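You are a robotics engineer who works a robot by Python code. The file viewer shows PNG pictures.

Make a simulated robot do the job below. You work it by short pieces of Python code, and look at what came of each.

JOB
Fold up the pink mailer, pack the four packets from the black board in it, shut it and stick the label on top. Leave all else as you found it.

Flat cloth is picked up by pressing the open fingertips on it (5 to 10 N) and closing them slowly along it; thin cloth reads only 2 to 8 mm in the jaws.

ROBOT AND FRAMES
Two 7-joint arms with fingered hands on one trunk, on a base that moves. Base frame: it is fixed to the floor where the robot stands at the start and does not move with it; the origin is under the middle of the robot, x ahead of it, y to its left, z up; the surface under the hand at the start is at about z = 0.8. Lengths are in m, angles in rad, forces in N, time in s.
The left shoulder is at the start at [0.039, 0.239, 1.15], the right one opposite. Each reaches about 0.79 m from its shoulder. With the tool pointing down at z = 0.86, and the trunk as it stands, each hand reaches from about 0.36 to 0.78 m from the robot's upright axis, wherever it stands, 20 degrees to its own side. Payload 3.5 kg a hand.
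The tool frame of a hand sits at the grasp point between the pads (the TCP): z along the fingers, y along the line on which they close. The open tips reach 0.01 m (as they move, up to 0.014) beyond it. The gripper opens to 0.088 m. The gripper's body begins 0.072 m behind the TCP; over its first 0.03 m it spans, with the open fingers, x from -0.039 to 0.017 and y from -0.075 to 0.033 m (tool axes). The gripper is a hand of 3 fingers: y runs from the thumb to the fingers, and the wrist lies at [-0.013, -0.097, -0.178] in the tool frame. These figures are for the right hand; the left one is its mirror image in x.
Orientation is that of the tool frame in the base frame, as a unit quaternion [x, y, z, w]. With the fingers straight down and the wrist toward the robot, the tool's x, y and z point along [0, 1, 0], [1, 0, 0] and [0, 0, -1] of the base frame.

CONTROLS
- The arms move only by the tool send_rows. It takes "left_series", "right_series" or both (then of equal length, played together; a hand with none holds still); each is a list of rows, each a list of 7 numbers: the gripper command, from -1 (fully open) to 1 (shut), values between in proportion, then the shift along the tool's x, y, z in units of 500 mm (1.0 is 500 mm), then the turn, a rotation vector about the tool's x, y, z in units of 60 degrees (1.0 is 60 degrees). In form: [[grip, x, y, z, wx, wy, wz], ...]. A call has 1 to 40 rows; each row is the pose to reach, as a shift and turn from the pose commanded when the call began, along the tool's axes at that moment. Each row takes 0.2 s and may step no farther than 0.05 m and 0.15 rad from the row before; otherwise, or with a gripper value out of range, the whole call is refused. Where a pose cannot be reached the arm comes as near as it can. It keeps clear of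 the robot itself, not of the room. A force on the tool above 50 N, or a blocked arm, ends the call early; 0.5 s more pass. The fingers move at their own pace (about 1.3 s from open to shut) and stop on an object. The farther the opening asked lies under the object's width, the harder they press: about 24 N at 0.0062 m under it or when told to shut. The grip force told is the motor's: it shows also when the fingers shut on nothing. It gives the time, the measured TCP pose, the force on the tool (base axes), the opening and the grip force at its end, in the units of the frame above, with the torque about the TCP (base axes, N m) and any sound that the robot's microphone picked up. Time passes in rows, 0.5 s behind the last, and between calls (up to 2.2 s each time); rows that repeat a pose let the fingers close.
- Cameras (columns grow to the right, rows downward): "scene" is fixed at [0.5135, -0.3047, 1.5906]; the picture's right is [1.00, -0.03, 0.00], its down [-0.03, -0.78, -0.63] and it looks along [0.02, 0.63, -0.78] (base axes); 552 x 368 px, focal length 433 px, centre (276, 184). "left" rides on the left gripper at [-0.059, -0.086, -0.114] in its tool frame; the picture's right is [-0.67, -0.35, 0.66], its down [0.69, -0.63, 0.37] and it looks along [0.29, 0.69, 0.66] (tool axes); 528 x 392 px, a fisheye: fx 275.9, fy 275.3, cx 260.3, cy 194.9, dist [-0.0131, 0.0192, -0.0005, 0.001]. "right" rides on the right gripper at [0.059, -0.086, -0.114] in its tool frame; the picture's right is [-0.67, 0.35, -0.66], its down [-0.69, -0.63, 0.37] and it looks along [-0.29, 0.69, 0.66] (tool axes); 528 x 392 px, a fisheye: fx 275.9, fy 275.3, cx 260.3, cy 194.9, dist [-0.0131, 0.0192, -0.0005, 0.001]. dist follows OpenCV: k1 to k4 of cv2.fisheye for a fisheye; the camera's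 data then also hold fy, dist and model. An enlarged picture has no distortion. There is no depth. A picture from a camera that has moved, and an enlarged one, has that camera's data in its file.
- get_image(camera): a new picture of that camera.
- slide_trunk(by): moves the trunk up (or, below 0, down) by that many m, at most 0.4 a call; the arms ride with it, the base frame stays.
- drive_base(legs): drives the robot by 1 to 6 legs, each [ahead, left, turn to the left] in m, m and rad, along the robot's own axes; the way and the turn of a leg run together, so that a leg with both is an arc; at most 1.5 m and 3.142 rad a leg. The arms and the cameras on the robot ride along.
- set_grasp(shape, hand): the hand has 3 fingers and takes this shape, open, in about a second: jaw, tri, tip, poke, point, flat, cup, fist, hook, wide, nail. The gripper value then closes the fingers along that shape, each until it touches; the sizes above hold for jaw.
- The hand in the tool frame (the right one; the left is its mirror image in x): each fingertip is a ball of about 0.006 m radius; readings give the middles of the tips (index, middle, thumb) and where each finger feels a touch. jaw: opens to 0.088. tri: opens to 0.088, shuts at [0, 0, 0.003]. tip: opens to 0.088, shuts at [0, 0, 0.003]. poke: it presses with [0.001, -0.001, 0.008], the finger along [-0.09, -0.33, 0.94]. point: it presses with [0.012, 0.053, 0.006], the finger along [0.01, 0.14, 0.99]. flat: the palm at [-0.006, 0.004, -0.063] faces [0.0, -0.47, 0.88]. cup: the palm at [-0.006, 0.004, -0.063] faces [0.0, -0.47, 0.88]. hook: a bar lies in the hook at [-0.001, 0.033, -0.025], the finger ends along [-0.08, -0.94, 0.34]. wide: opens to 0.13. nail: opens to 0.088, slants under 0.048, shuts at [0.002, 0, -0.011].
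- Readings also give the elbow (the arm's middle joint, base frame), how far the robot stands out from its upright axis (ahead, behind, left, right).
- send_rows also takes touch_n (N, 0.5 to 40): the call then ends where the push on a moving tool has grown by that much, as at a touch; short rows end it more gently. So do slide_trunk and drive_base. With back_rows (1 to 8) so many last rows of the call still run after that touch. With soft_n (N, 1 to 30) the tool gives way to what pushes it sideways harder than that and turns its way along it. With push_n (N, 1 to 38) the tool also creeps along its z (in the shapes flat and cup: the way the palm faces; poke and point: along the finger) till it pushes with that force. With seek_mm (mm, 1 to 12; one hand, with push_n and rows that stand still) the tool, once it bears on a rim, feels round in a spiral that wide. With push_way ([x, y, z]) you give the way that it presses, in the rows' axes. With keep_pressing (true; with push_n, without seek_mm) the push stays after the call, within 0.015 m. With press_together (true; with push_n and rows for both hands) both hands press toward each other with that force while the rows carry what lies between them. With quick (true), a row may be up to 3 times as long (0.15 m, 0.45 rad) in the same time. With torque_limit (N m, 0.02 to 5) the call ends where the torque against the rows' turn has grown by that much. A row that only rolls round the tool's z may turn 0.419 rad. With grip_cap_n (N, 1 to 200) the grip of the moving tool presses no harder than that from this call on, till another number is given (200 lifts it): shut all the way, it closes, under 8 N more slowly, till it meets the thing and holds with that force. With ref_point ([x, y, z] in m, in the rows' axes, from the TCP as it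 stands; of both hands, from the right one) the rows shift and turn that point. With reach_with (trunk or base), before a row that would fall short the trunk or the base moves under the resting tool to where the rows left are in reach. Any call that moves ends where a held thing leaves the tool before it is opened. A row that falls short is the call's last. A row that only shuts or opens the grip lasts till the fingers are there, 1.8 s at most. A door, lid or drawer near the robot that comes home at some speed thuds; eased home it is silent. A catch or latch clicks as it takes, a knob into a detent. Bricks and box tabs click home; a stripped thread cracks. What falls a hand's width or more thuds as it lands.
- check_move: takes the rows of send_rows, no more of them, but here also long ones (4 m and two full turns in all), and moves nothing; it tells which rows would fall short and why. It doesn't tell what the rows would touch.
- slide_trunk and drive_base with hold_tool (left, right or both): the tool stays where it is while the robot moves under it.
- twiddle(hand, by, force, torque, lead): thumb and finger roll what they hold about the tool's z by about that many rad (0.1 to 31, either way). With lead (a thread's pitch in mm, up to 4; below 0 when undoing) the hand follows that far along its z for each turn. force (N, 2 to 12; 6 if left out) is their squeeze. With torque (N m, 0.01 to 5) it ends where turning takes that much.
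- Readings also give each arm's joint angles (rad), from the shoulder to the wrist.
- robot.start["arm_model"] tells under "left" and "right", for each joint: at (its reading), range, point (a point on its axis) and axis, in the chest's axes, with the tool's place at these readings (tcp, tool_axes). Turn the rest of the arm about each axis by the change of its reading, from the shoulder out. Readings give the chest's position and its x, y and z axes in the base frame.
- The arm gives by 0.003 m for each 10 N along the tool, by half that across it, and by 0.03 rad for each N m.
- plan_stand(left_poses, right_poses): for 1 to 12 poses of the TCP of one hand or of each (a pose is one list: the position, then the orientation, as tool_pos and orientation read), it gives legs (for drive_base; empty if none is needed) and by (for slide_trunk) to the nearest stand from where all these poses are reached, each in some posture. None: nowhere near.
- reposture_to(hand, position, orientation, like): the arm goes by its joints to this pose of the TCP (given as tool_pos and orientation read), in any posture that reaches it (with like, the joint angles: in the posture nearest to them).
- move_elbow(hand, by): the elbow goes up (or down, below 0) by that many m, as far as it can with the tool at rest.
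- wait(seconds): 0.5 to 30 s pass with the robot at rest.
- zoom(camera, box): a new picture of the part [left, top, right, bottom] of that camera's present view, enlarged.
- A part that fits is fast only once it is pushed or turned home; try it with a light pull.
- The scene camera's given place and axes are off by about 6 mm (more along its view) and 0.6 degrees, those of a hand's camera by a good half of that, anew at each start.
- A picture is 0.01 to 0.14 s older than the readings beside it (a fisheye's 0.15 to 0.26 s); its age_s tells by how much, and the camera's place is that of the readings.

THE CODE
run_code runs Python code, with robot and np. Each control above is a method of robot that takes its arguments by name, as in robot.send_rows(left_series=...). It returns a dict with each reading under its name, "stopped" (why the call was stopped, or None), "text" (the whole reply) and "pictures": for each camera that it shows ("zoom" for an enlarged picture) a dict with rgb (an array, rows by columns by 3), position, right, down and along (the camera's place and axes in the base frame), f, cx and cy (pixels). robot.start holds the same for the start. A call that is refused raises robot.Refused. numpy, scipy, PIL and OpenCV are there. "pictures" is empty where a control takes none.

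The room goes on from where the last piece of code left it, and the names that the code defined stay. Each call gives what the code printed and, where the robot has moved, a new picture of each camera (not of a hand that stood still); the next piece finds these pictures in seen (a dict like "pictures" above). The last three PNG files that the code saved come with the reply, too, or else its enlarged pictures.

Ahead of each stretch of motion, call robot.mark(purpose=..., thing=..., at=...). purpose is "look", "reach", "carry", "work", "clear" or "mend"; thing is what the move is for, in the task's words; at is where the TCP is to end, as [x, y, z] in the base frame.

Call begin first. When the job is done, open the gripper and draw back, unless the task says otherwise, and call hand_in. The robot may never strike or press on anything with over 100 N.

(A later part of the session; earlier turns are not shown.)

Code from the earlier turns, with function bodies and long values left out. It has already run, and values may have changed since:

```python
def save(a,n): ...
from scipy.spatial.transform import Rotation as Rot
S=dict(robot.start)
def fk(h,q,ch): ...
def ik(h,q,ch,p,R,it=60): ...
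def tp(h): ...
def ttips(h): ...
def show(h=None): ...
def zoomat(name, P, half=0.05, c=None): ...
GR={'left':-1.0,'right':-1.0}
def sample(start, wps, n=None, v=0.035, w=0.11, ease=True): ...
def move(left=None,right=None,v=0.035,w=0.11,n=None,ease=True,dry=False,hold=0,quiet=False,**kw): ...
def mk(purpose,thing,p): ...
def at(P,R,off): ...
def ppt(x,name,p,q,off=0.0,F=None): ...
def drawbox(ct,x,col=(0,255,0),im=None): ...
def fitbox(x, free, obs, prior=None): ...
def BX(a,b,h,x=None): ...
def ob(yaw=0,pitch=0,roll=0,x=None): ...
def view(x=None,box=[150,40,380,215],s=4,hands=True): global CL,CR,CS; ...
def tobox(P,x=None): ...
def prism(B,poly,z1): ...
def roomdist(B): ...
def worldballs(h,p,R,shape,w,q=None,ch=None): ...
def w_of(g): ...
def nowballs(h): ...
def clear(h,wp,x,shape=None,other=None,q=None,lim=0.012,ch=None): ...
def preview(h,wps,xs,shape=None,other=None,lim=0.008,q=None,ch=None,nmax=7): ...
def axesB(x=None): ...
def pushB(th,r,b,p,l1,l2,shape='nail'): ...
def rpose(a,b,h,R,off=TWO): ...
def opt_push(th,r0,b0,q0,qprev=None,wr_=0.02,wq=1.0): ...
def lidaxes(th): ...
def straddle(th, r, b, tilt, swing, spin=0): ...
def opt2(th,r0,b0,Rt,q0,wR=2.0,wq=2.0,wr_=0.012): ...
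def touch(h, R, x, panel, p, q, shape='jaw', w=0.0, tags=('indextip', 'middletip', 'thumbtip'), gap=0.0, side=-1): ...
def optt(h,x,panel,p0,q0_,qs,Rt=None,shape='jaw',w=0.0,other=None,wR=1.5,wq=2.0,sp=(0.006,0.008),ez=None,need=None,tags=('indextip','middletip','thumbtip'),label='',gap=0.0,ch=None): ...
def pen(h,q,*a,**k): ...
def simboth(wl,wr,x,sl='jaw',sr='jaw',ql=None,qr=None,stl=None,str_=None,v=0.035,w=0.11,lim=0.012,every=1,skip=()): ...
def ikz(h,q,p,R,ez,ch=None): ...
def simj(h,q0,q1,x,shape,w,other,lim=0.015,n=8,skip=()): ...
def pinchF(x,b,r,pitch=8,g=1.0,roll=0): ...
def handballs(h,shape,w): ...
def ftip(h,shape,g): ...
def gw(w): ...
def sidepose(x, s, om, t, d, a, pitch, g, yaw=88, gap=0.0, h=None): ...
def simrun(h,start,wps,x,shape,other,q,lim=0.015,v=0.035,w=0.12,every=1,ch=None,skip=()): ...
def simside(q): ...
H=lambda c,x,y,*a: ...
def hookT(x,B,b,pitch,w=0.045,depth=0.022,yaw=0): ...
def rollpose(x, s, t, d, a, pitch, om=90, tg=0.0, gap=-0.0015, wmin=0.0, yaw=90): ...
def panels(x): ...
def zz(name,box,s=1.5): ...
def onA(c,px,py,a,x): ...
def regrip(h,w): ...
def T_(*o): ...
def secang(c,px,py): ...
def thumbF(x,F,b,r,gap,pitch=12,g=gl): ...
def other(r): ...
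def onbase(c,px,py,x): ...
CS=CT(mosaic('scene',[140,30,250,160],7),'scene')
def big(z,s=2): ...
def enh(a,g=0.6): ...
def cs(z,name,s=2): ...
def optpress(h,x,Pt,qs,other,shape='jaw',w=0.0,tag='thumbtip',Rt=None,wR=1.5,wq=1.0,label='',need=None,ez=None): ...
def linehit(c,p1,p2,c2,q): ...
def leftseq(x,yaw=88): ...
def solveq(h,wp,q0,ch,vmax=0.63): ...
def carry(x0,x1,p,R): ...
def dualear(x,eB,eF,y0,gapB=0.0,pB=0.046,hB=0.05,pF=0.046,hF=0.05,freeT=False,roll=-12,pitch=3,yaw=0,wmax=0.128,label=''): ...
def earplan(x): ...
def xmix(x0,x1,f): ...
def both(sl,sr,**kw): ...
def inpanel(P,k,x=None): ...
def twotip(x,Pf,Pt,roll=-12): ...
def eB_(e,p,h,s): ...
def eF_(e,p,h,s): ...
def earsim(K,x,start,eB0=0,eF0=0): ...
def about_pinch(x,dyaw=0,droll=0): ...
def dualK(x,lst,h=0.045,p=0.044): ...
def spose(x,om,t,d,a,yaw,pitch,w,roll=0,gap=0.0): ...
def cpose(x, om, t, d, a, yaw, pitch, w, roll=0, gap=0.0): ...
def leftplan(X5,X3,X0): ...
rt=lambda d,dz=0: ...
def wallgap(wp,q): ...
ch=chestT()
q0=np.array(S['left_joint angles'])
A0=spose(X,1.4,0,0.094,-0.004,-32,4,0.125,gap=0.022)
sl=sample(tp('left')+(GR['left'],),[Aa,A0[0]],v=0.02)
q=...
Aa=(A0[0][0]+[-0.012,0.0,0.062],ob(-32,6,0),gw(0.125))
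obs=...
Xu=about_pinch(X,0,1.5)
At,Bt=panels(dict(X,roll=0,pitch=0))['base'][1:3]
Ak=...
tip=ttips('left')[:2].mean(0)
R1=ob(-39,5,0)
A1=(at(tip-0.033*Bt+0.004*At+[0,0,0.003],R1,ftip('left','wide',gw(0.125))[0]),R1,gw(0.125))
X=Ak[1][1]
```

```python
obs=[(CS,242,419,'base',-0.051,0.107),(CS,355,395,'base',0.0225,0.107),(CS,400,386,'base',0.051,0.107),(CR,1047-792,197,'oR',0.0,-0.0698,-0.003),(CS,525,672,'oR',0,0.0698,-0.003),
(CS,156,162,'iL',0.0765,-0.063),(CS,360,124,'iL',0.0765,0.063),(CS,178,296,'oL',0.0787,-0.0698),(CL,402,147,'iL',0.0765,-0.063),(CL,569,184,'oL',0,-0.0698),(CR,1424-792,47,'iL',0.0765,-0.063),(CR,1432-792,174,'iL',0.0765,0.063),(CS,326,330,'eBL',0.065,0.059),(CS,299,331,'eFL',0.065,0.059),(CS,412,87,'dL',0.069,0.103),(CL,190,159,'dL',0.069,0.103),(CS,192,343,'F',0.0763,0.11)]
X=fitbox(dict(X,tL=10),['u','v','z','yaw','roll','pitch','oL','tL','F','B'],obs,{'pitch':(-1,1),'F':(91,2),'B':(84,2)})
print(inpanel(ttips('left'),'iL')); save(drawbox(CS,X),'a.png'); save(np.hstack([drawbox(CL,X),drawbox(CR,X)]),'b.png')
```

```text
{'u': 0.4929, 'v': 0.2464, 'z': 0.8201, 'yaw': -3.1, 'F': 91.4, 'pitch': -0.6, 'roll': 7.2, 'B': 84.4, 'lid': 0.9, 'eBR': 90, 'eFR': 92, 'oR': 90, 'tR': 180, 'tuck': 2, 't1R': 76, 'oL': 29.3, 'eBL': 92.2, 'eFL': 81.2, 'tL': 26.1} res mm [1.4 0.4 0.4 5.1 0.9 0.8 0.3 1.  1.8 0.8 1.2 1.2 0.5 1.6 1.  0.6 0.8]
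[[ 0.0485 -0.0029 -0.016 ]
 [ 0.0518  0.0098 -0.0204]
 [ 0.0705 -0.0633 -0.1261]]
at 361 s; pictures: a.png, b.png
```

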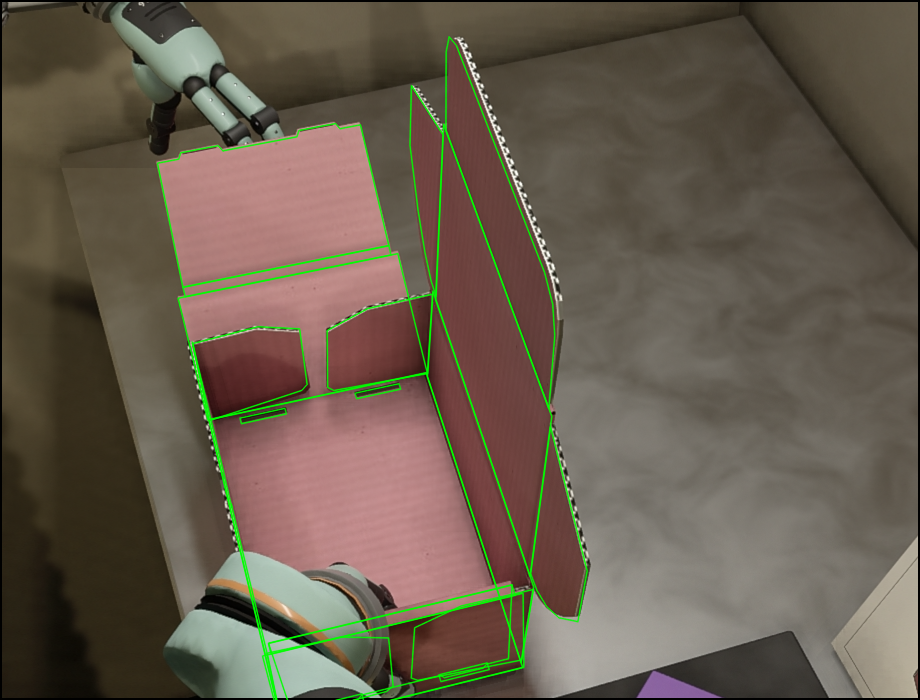

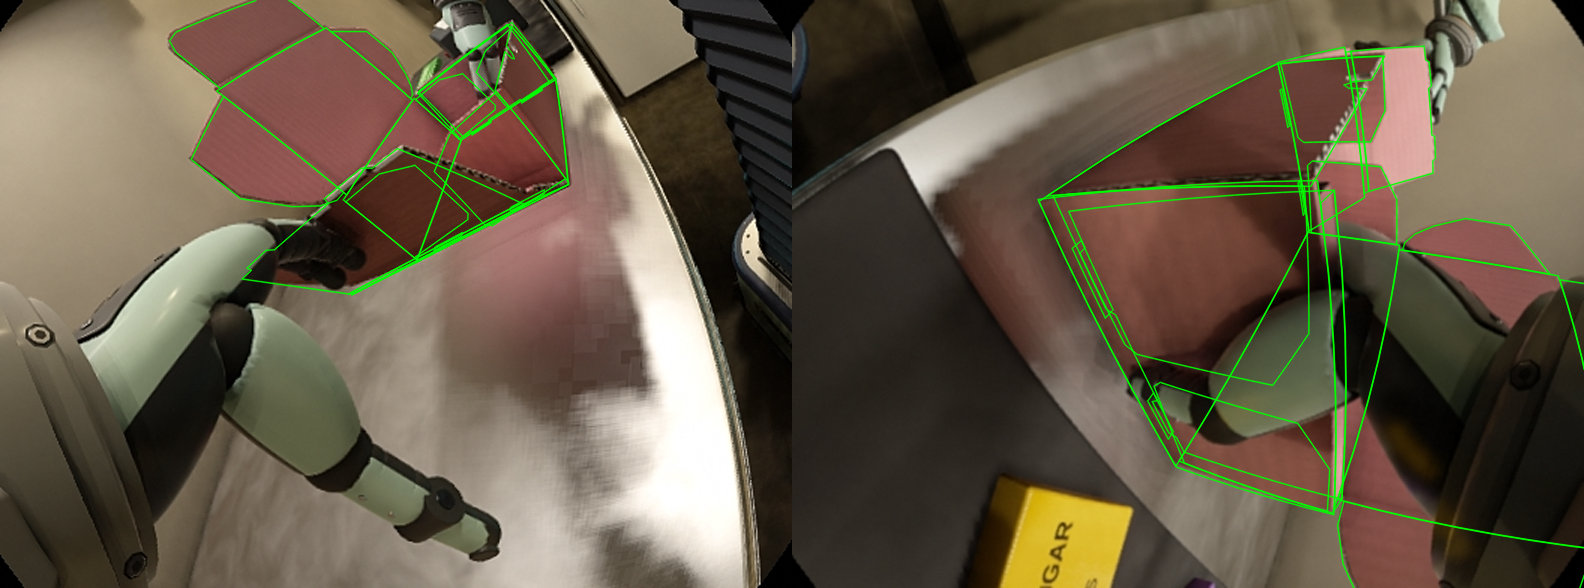

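```python
def atroll(x,r): return about_pinch(x,0,r-x['roll'])
def two(x,om,t,d,r,a=-0.008,tg=0.0,da=-0.004,fg=0.0):
    xx=dict(x,oL=om,tL=t); xx.pop('t1L',None)
    return twotip(x,ppt(xx,'iL',d,a,-0.009-fg),ppt(xx,'oL',r,a+da,-0.0092-tg),roll=0),xx
Bk=[cpose(atroll(X,6),50,46,0.050,0.000,-68,19,0.105),cpose(atroll(X,4.5),70,62,0.051,-0.004,-79,26,0.085),two(atroll(X,3),84,76,0.052,0.066,tg=0.002),two(atroll(X,1.5),90,88,0.053,0.064,tg=-0.001),two(atroll(X,0.5),90,112,0.055,0.058,tg=-0.001)]
q=np.array(S['left_joint angles']); oth=nowballs('right')
for wp,xx in Bk:
    q,e,o=clear('left',wp,xx,'wide',oth,q,0.015); f,t=ftip('left','wide',wp[2])
    print(xx['oL'],xx['tL'],inpanel([wp[0]+wp[1]@f],'iL',xx),inpanel([wp[0]+wp[1]@t],'oL',xx),round(e,4),'wall %.3f'%wallgap(wp,q),np.round(q,1),np.round(fk('left',q,ch)[2][3],2),[k for k in o if not k[1].endswith('tip')][:4])
seq=sample(Bk[0][0],[Bk[1][0],Bk[2][0]],n=8,ease=False)
for i,wp in enumerate(seq):
    f=(i+1)/8; xx=xmix(Bk[0][1],Bk[2][1],f); print(round(xx['oL']),inpanel([wp[0]+wp[1]@ftip('left','wide',wp[2])[1]],'oL',xx))
```

```text
w 0.063 [-89.  35.]
  w 0.060 [-89.  24.]
  w 0.057 [-89.  10.]
50 46 [[ 0.05    0.     -0.0114]] [[ 0.1533 -0.0442 -0.0745]] 0.0001 wall 0.084 [ 0.9  0.8 -0.6  1.2  2.4 -1.5 -0.9] [0.16 0.58 1.08] [(6, 'index', 'iL'), (11, 'middle', 'iL')]
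70 62 [[ 0.051  -0.004  -0.0098]] [[ 0.0995 -0.0234 -0.0491]] 0.0001 wall 0.128 [ 0.9  0.6 -0.7  1.1  2.6 -1.7 -1. ] [0.19 0.54 1.07] [(8, 'index', 'iL'), (10, 'middle', 'iL')]
84 76 [[ 0.052 -0.008 -0.009]] [[ 0.066  -0.012  -0.0112]] 0.0 wall 0.159 [ 1.   0.4 -0.7  0.7  2.8 -1.9 -1.1] [0.23 0.49 1.06] [(7, 'thumb', 'oL'), (8, 'index', 'iL'), (8, 'middle', 'iL'), (8, 'thumb', 'sL')]
90 88 [[ 0.053 -0.008 -0.009]] [[ 0.064  -0.012  -0.0082]] 0.0 wall 0.178 [ 1.   0.5 -0.8  0.9  2.5 -1.7 -1.1] [0.22 0.5  1.06] [(3, 'thumb', 'oL'), (5, 'thumb', 'sL'), (7, 'thumb', 'eFL'), (8, 'index', 'iL')]
90 112 [[ 0.055 -0.008 -0.009]] [[ 0.058  -0.012  -0.0082]] 0.0 wall 0.173 [ 1.   0.5 -0.9  1.1  2.3 -1.6 -1. ] [0.22 0.51 1.07] [(0, 'thumb', 'oL'), (2, 'thumb', 'eFL'), (3, 'thumb', 'sL'), (7, 'middle', 'iL')]
54 [[ 0.1377 -0.0385 -0.0694]]
58 [[ 0.1235 -0.0331 -0.0622]]
63 [[ 0.1111 -0.0279 -0.0531]]
67 [[ 0.1012 -0.0232 -0.043 ]]
71 [[ 0.09   -0.0201 -0.0369]]
76 [[ 0.0803 -0.0171 -0.0294]]
80 [[ 0.0723 -0.0144 -0.0208]]
84 [[ 0.066  -0.012  -0.0112]]
at 361 s; pictures: none, as the robot has not moved
```

```python
Bk=[cpose(atroll(X,6),50,46,0.050,-0.002,-66,18,0.105),cpose(atroll(X,4.5),70,62,0.051,-0.006,-75,24,0.085),two(atroll(X,3),84,78,0.052,0.069,a=-0.010,da=-0.012,tg=0.002),two(atroll(X,1.5),90,90,0.053,0.064,a=-0.010,da=-0.009,tg=0.0)]
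sl=sample(tp('left')+(GR['left'],),[k[0] for k in Bk],v=0.012,w=0.06); n=len(sl)
q=np.array(S['left_joint angles'])
for wp in sl[::3]+[sl[-1]]:
    q,e=ik('left',q,ch,wp[0],wp[1]); print(round(e,4),np.round(q,1))
pR,RR=tp('right'); sr=sample((pR,RR,1.0),[(pR-[0,0,0.0005],Rot.from_rotvec(np.radians(-3.6)*At).as_matrix()@RR,1.0)],n-2); sr+=[sr[-1]]*2
mk('work','left side wall of the pink mailer',sl[-1][0])
r=both(sl,sr)
X=Bk[-1][1]; view(X,box=[130,30,360,205])
```

```text
w 0.062 [-82.  31.]
  w 0.061 [-85.  22.]
0.0 [ 0.8  0.8 -0.6  1.1  2.4 -1.5 -1. ]
0.0 [ 0.8  0.8 -0.6  1.2  2.4 -1.5 -0.9]
0.0 [ 0.8  0.8 -0.6  1.2  2.4 -1.5 -0.9]
0.0 [ 0.8  0.7 -0.6  1.2  2.5 -1.5 -0.9]
0.0 [ 0.8  0.7 -0.7  1.2  2.5 -1.6 -1. ]
0.0 [ 0.8  0.6 -0.7  1.1  2.6 -1.6 -1.1]
0.0 [ 0.9  0.5 -0.7  1.1  2.5 -1.6 -1. ]
0.0001 [ 0.9  0.5 -0.7  1.1  2.4 -1.6 -1. ]
left p [0.4826 0.3311 0.8933] y [ 0.037 -0.927  0.373] z [ 0.014 -0.372 -0.928] F [-1.1  0.6  1.7] w 0.0635 gf 0.2 elb [0.205 0.519 1.057] q [ 0.9   0.54 -0.75  1.11  2.43 -1.6  -1.02]
right p [0.4907 0.1402 0.8192] y [ 0.027  0.995 -0.094] z [ 0.467 -0.096 -0.879] F [-0.  -0.4  2.6] w 0.0082 gf 24.1 elb [ 0.415 -0.216  1.076] q [ 0.82  0.88 -1.32  2.    0.59 -1.01  0.5 ]
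t 365.8 stopped None chest z 1.2149
[] [None, [0.0062, 0.0354, 0.0095], None] [[0.0048, 0.0029, 0.0028], [-0.0079, 0.0032, -0.0001], [0.0045, -0.0059, 0.0024]]
at 366 s; pictures: scene, right, left, a.png, b.png
```

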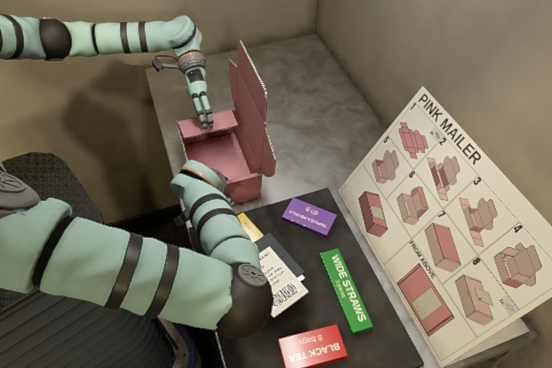

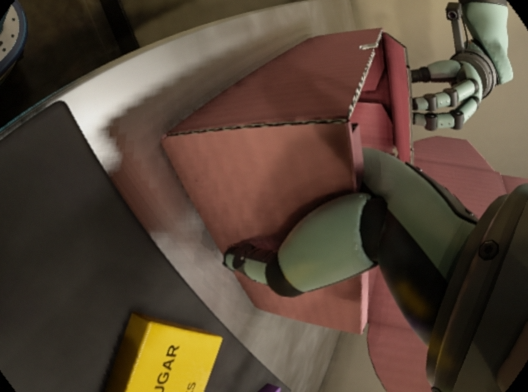

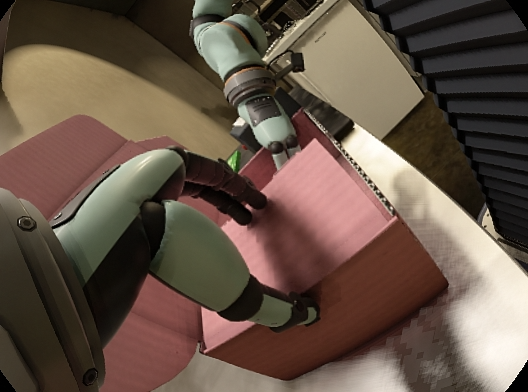

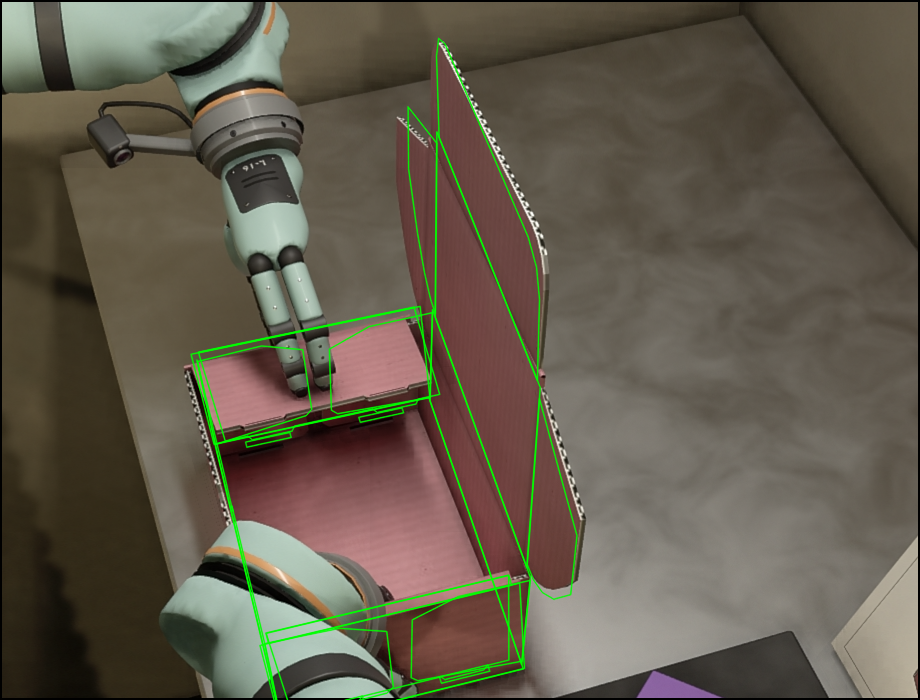

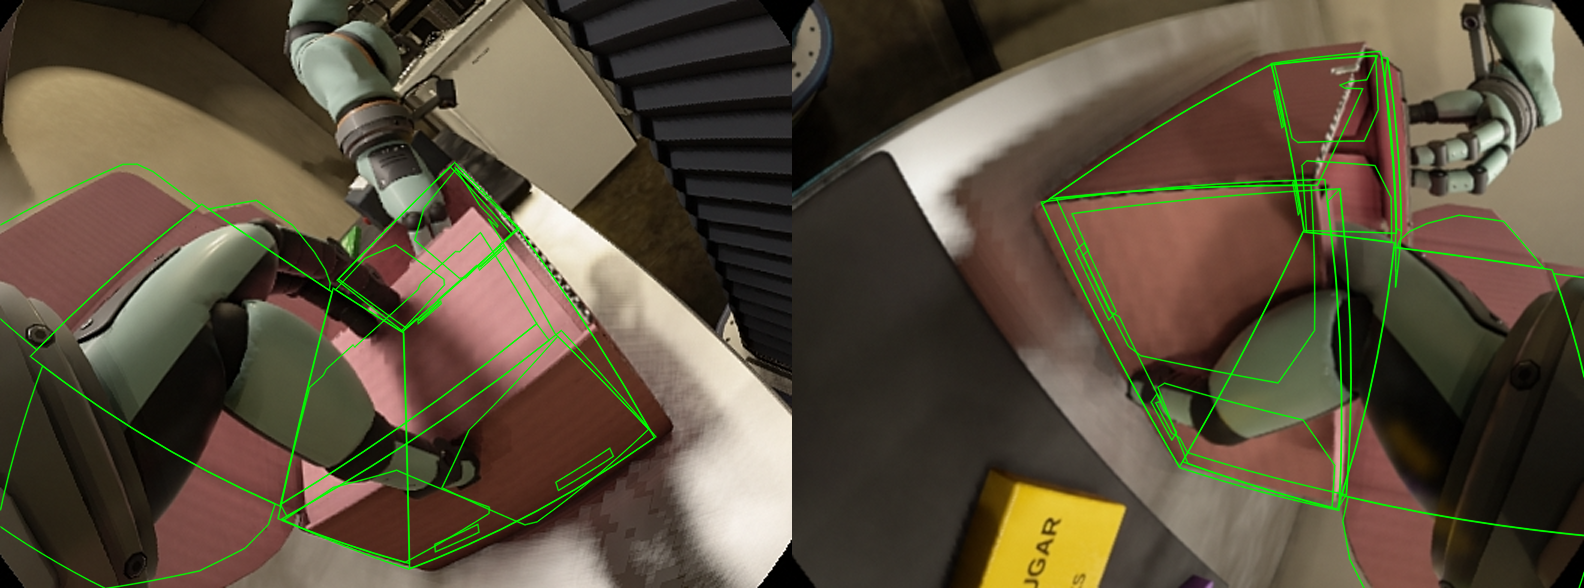

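```python
obs=[(CR,1037-792,203,'oR',0.0,-0.0698,-0.003),(CS,525,669,'oR',0,0.0698,-0.003),(CS,244,452,'base',-0.051,0.107),(CS,398,415,'base',0.051,0.107),
(CL,673,426,'oL',0,-0.0698,-0.003),(CL,590,326,'oL',0.0787,-0.0698,-0.003),(CL,305,529,'oL',0.0787,0.0698,-0.003),(CL,469,207,'iL',0.0765,-0.063,-0.003),(CS,215,436,'iL',0.0765,-0.063,-0.003),(CS,429,381,'iL',0.0765,0.063,-0.003),(CS,397,119,'dL',0.069,0.103),(CS,187,369,'F',0.0763,0.11),(CR,1367-792,43,'F',0.0763,0.11)]
X=fitbox(dict(X,z=0.805,roll=0),['u','v','z','yaw','roll','pitch','oL','tL','F','B'],obs,{'pitch':(0,1),'F':(91,2),'B':(84,2),'z':(0.8035,0.001)})
print(inpanel(ttips('left'),'iL'),inpanel(ttips('left'),'oL')); save(np.hstack([drawbox(CL,X),drawbox(CR,X)]),'a.png')
zr=zoomat('right',BX(0.0,0.09,0.08),0.06); cr=cs(zr,'right'); save(enh(cr['rgb'],0.8),'b.png')
zs=zoomat('scene',BX(0,0.09,0.06),0.07); csc=cs(zs,'scene'); save(enh(csc['rgb'],0.8),'c.png')
```

```text
{'u': 0.4891, 'v': 0.2471, 'z': 0.8051, 'yaw': -1.2, 'F': 90.8, 'pitch': -0.1, 'roll': 0.0, 'B': 83.7, 'lid': 0.9, 'eBR': 90, 'eFR': 92, 'oR': 90, 'tR': 180, 'tuck': 2, 't1R': 76, 'oL': 93.1, 'eBL': 92.2, 'eFL': 81.2, 'tL': 78.2} res mm [3.  1.5 5.3 4.7 3.5 0.7 1.  1.3 2.4 0.6 3.1 0.9 1.5]
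[[ 0.0594 -0.0104 -0.0074]
 [ 0.0565  0.003  -0.0073]
 [-0.0176 -0.0105  0.0084]] [[ 0.1027 -0.0104  0.0604]
 [ 0.1021  0.003   0.0576]
 [ 0.0715 -0.0105 -0.0117]]
at 366 s; pictures: a.png, b.png, c.png
```

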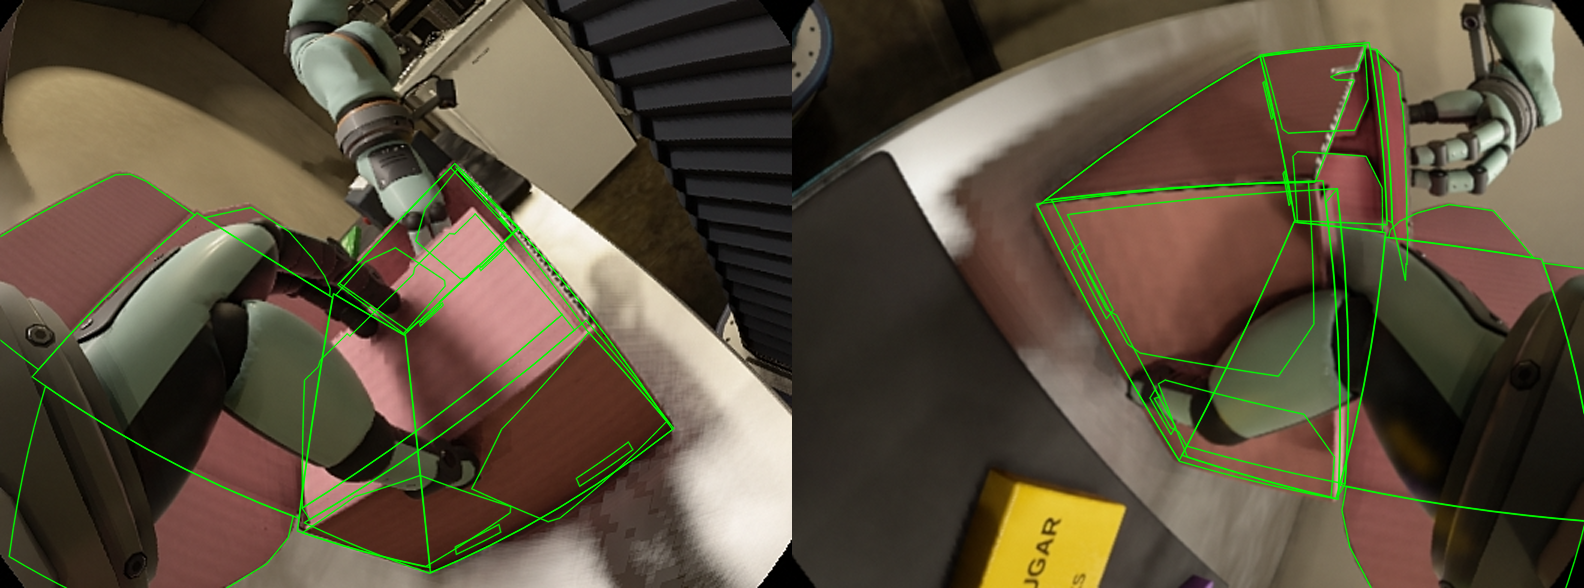

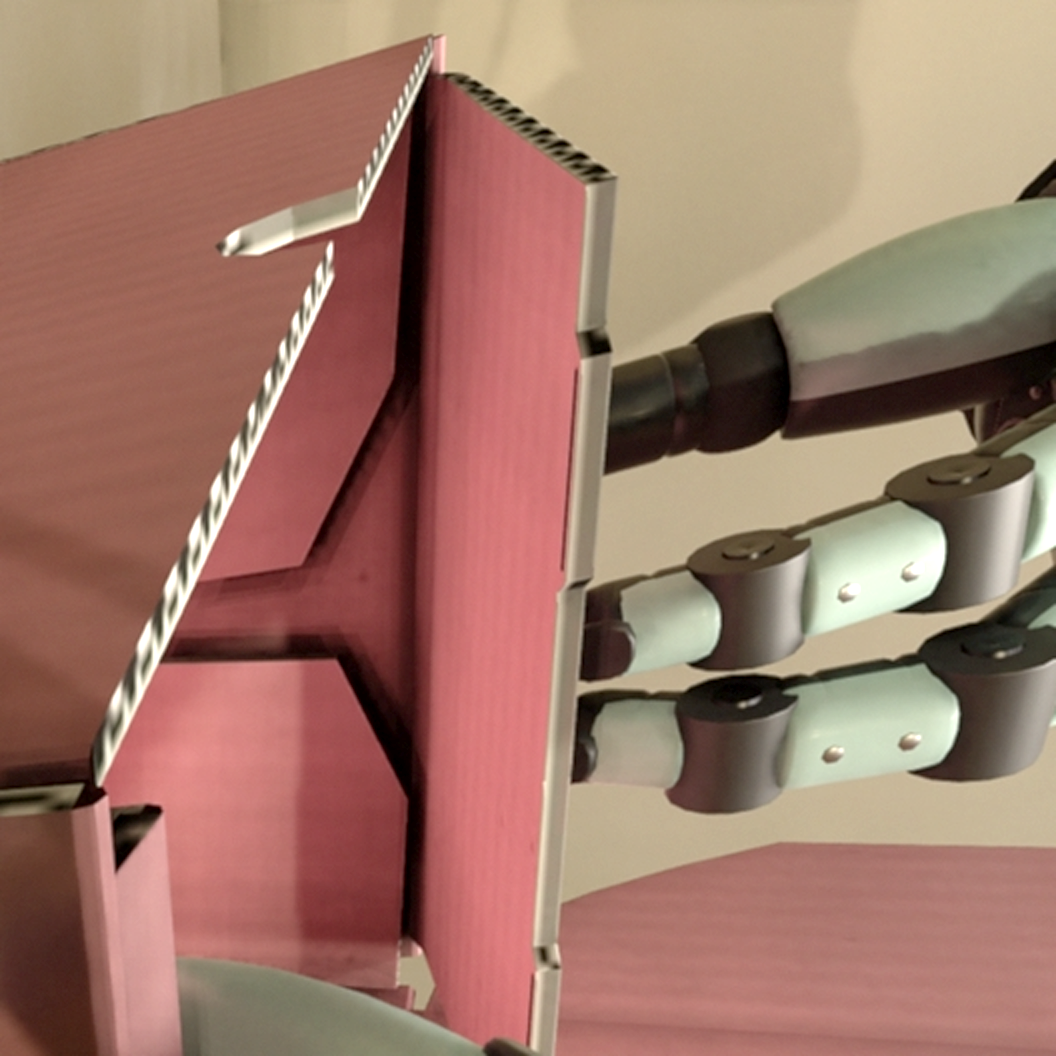

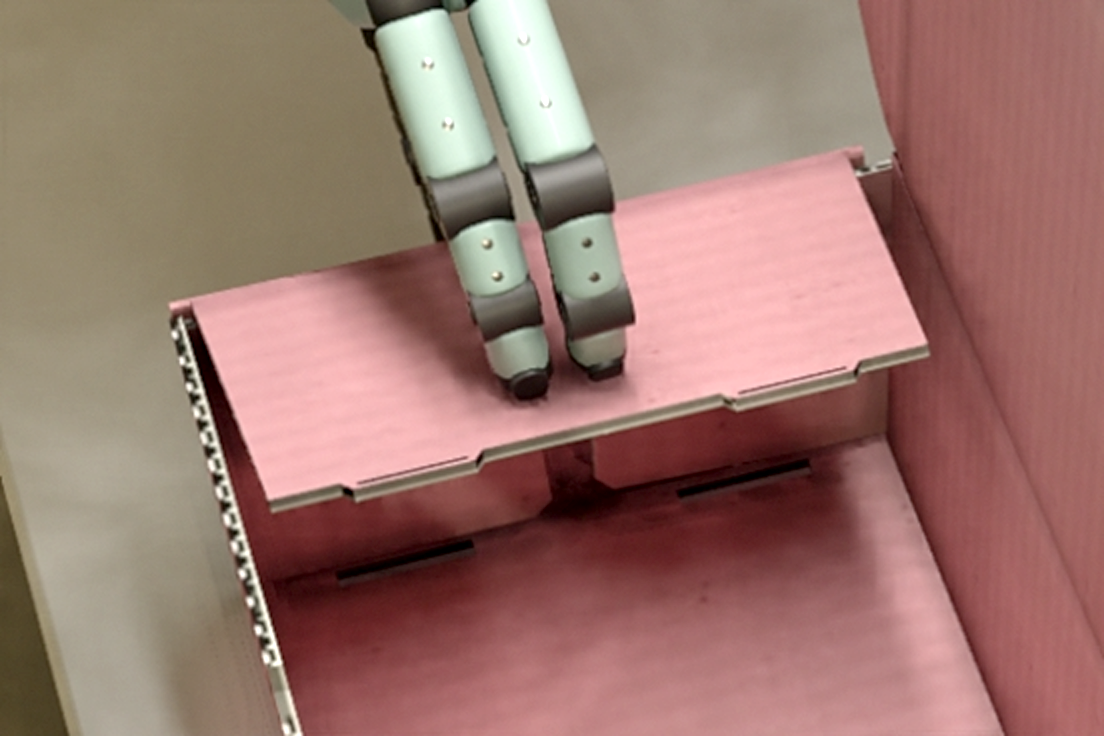

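```python
X.update(v=0.2458,z=0.8035,roll=0,pitch=0,oL=90,eBL=90,eFL=90,yaw=-1.5,tL=80)
Ck=[]
for t,d,pt,t1 in ((100,0.057,16,48),(125,0.057,11,58),(148,0.057,8,62),(166,0.056,4,63),(179,0.055,-1,63)):
    xx=dict(X,t1L=t1); wp,xx,w=rollpose(xx,'L',t,d,-0.004,pt,yaw=87,tg=-0.0005,gap=-0.001); Ck.append((wp,xx))
q=np.array(S['left_joint angles'])
for wp,xx in Ck:
    q,e,o=clear('left',wp,xx,'wide',oth,q,0.008); f,t=ftip('left','wide',wp[2])
    print(xx['tL'],np.round(tobox(wp[0]),3),'w %.3f'%((1-wp[2])/2*0.13),inpanel([wp[0]+wp[1]@t],'oL',xx),round(e,4),np.round(q,1),[k for k in o if not k[1].endswith('tip') and k[2][0]!='e'][:5])
```

```text
100 [-0.008  0.087  0.073] w 0.062 [[ 0.0611 -0.0102 -0.0087]] 0.0 [ 0.9  0.5 -0.8  1.1  2.3 -1.6 -1. ] [(2, 'thumb', 'oL'), (4, 'thumb', 'sL'), (7, 'index', 'iL'), (7, 'middle', 'iL')]
125 [-0.008  0.089  0.052] w 0.055 [[ 0.0437 -0.0099 -0.0087]] 0.0 [ 0.9  0.5 -0.8  1.1  2.3 -1.5 -1. ] [(1, 'thumb', 'oL'), (2, 'thumb', 'sL'), (5, 'middle', 'iL'), (6, 'index', 'iL')]
148 [-0.008  0.096  0.037] w 0.040 [[ 0.0307 -0.0092 -0.0087]] 0.0 [ 0.9  0.5 -0.9  1.   2.2 -1.5 -1. ] [(2, 'thumb', 'oL'), (4, 'middle', 'iL'), (4, 'thumb', 'sL'), (5, 'index', 'iL')]
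166 [-0.007  0.104  0.031] w 0.023 [[ 0.0268 -0.0084 -0.0087]] 0.0 [ 0.9  0.5 -0.9  1.   2.2 -1.5 -1. ] [(3, 'middle', 'iL'), (3, 'thumb', 'oL'), (4, 'index', 'iL'), (6, 'thumb', 'sL'), (8, 'palm', 'iL')]
179 [-0.007  0.11   0.03 ] w 0.010 [[ 0.0271 -0.0077 -0.0087]] 0.0 [ 1.   0.5 -0.9  1.1  2.1 -1.5 -1. ] [(3, 'middle', 'iL'), (3, 'thumb', 'oL'), (4, 'index', 'iL'), (6, 'thumb', 'sL'), (7, 'palm', 'iL')]
at 366 s; pictures: none, as the robot has not moved
```

```python
mk('work','left inner wall of the pink mailer',Ck[2][0][0])
r=move(left=[k[0] for k in Ck[:3]],v=0.007,w=0.05,touch_n=10)
show('right'); X=Ck[2][1]; print(inpanel(ttips('left'),'iL'),inpanel(ttips('left'),'oL'))
zr=zoomat('right',BX(0.0,0.09,0.08),0.06); cr=cs(zr,'right'); save(enh(cr['rgb'],0.8),'b.png')
zs=zoomat('scene',BX(0,0.09,0.06),0.07); csc=cs(zs,'scene'); save(drawbox(dict(csc,rgb=enh(csc['rgb'],0.8)),X),'c.png')
zl=zoomat('left',BX(-0.04,0.1,0.06),0.05); cl=cs(zl,'left'); save(enh(cl['rgb'],0.8),'a.png')
```

```text
9 rows
left p [0.4832 0.3456 0.8399] y [ 0.021 -0.99   0.142] z [ 0.005 -0.142 -0.99 ] F [0.5 1.6 3.3] w 0.0372 gf 8.1 elb [0.212 0.509 1.055] q [ 0.93  0.5  -0.84  1.06  2.2  -1.54 -1.03]
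t 368.8 stopped None chest z 1.215
   ['left_touch: [[-0.0054, 0.0201, 0.0045], -, [-0.0006, -0.0185, 0.0028]]', 'right_touch: [[0.0051, 0.003, 0.0026], [-0.0082, 0.0027, 0.0007], [0.004, -0.0055, 0.0014]]', "left joints allow a turn about the tool's z of: [0.873, -3.316]"]
right p [0.4908 0.1399 0.8191] y [ 0.027  0.995 -0.092] z [ 0.468 -0.094 -0.879] F [ 0.4 -2.4  2.6] w 0.0086 gf 23.6 elb [ 0.415 -0.216  1.076] q [ 0.82  0.88 -1.32  2.    0.59 -1.    0.5 ]
t 368.8 stopped None chest z 1.215
[[ 0.054  -0.012  -0.0043]
 [ 0.0554  0.0023 -0.0057]
 [ 0.0351 -0.0091  0.038 ]] [[ 0.038  -0.012   0.0376]
 [ 0.0376  0.0023  0.0395]
 [ 0.0316 -0.0091 -0.0084]]
at 369 s; pictures: scene, left, b.png, c.png, a.png
```

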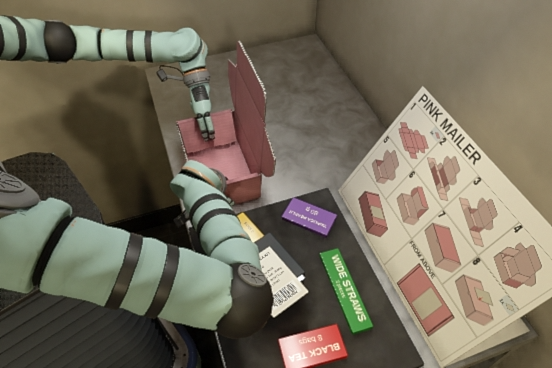

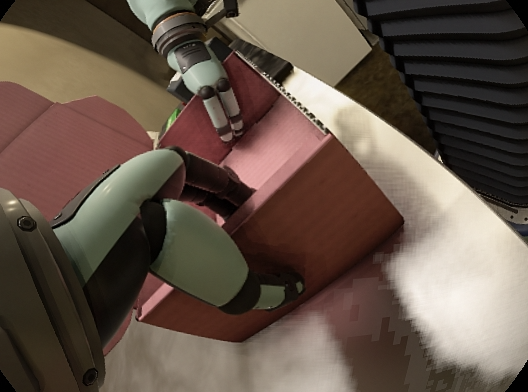

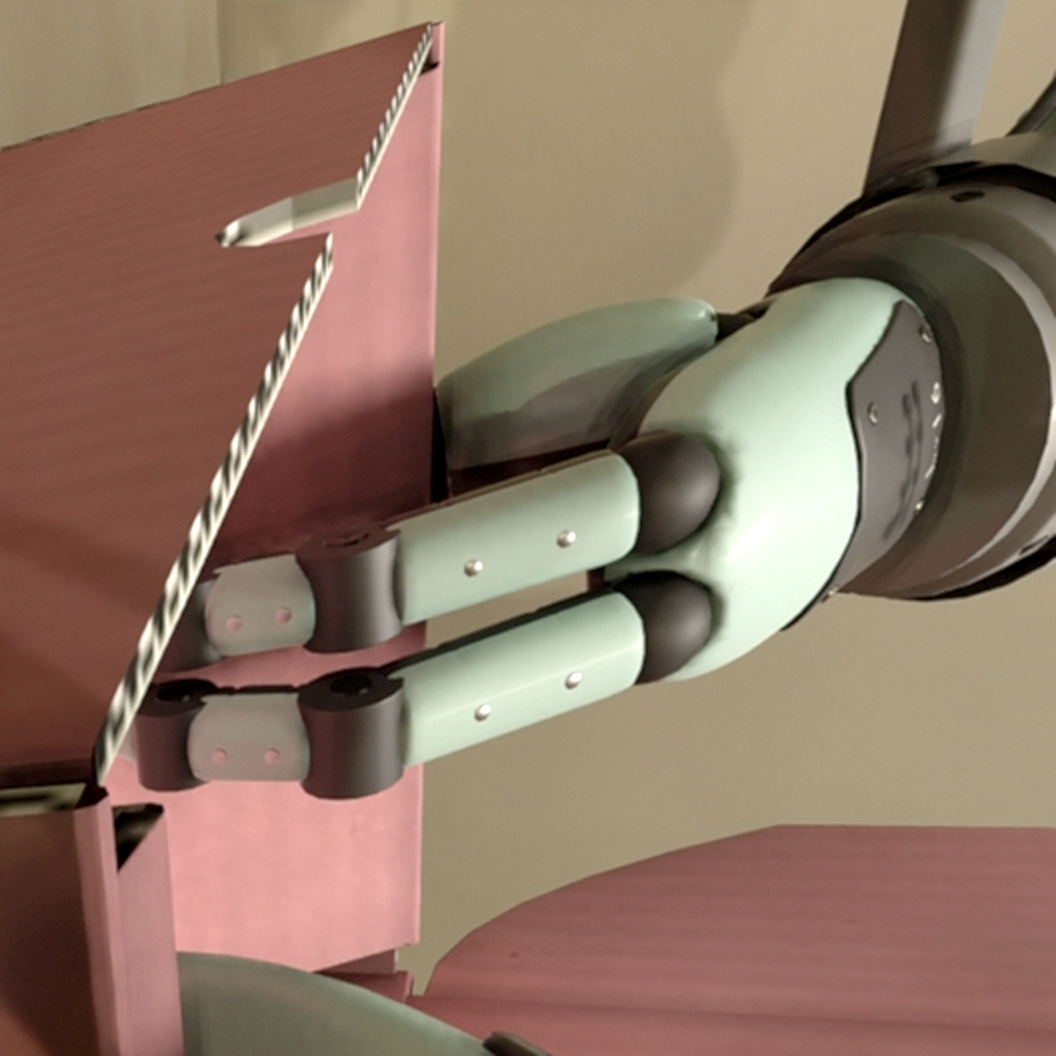

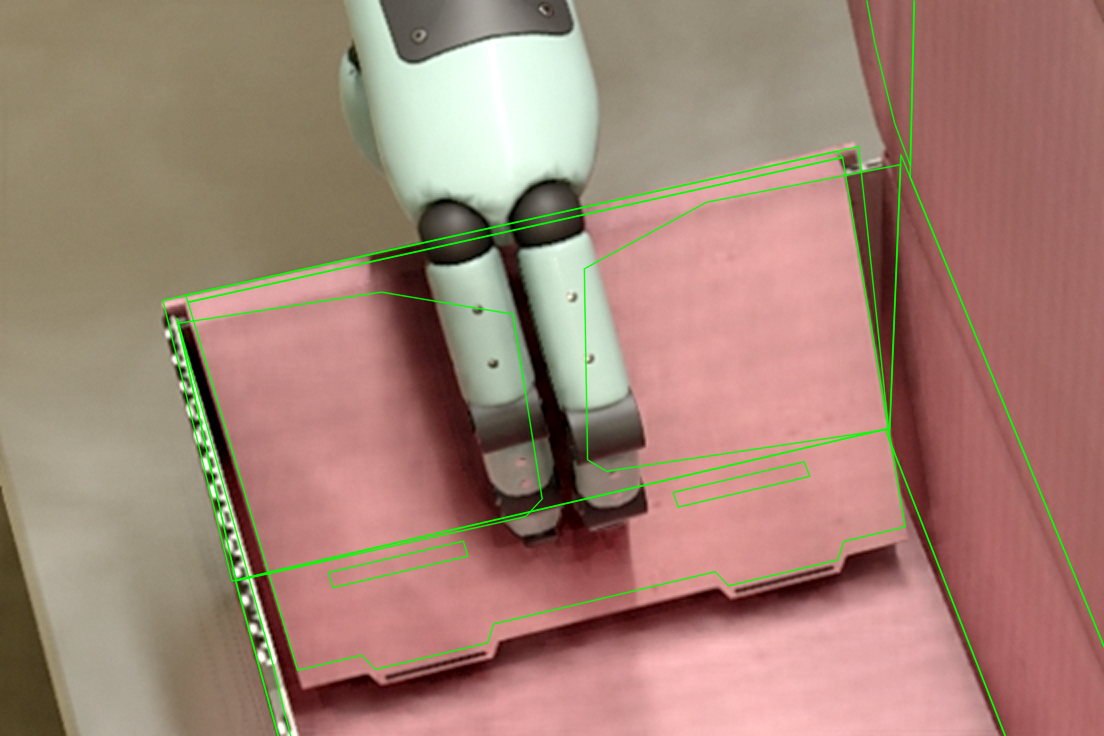

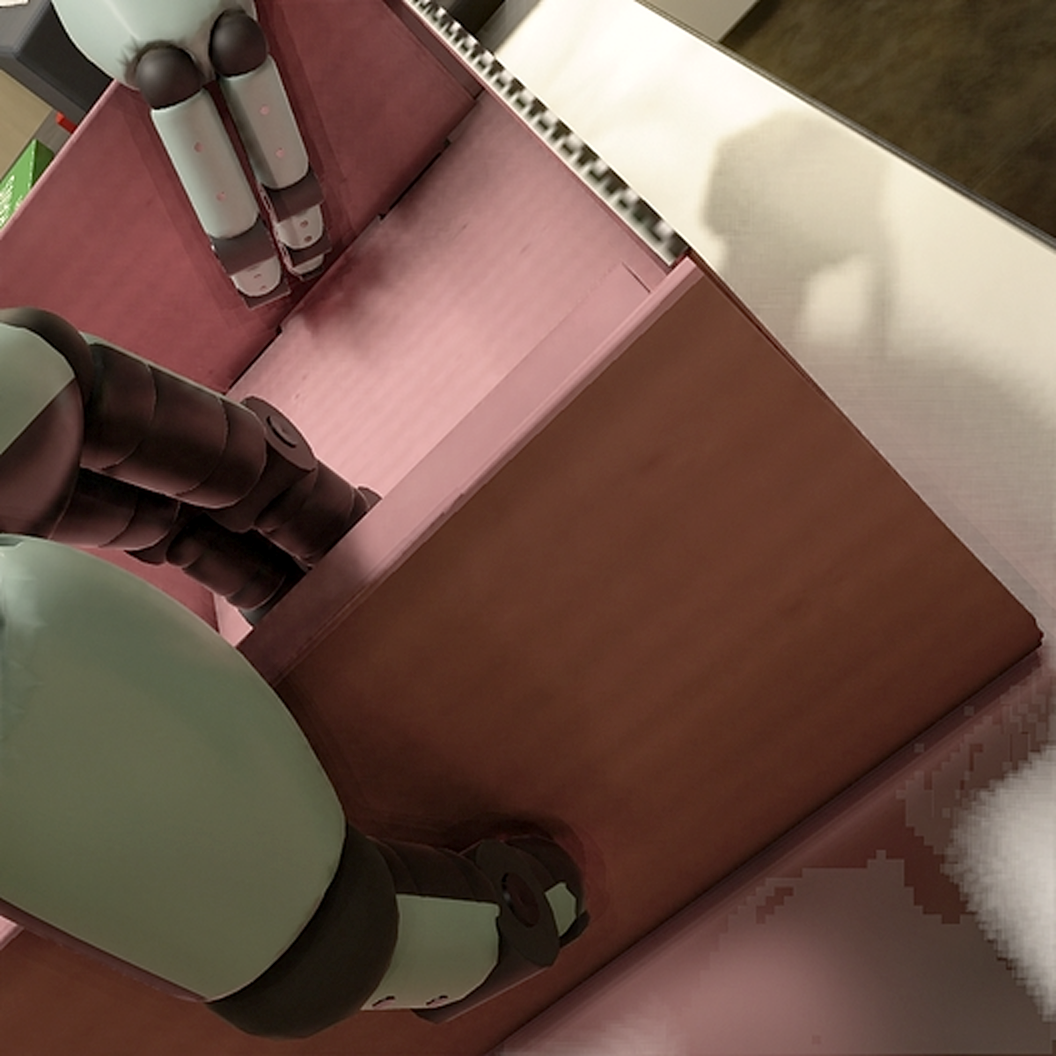

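```python
last=(Ck[4][0][0]+[0,0,0.001],Ck[4][0][1],1.0)
mk('work','left inner wall of the pink mailer',last[0])
r=move(left=[Ck[3][0],Ck[4][0],last],n=7,hold=3)
show('right'); X=Ck[4][1]; print(inpanel(ttips('left'),'iL'),inpanel(ttips('left'),'oL'))
zr=zoomat('right',BX(0.0,0.09,0.08),0.06); cr=cs(zr,'right'); save(enh(cr['rgb'],0.8),'b.png')
zs=zoomat('scene',BX(0,0.09,0.06),0.07); csc=cs(zs,'scene'); save(enh(csc['rgb'],0.8),'c.png')
zl=zoomat('left',BX(-0.04,0.1,0.06),0.05); cl=cs(zl,'left'); save(enh(cl['rgb'],0.8),'a.png')
```

```text
7 rows
left p [0.4853 0.3561 0.8331] y [ 0.033 -0.999 -0.025] z [-0.005  0.025 -1.   ] F [-0.5  6.7  4.4] w 0.011 gf 23.8 elb [0.22  0.513 1.067] q [ 0.97  0.52 -0.92  1.11  2.06 -1.51 -0.92]
t 371.5 stopped None chest z 1.215
   ['left_mean force: [-2.73, 4.9, 3.83]', 'left_touch: [[-0.0069, 0.0042, 0.0018], [0.0114, 0.0045, 0.0008], [-0.0006, -0.0044, 0.002]]', 'right_mean force: [2.09, -4.83, 3.99]', 'right_touch: [[0.0055, 0.003, 0.0023], [-0.0081, 0.0014, 0.0003], [0.0044, -0.0072, 0.0021]]', "left joints allow a turn about the tool's z of: [0.873, -3.142]"]
right p [0.4896 0.1386 0.8199] y [ 0.022  0.996 -0.092] z [ 0.47  -0.092 -0.878] F [ 0.9 -6.3  4. ] w 0.0086 gf 24.3 elb [ 0.416 -0.216  1.074] q [ 0.82  0.88 -1.32  2.    0.59 -1.    0.5 ]
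t 371.5 stopped None chest z 1.215
[[ 0.0548 -0.012  -0.0039]
 [ 0.0531  0.0023 -0.0046]
 [ 0.0523 -0.0075  0.0121]] [[ 0.0267 -0.012   0.0102]
 [ 0.0284  0.0023  0.0108]
 [ 0.0289 -0.0075 -0.0058]]
at 372 s; pictures: scene, left, b.png, c.png, a.png
```

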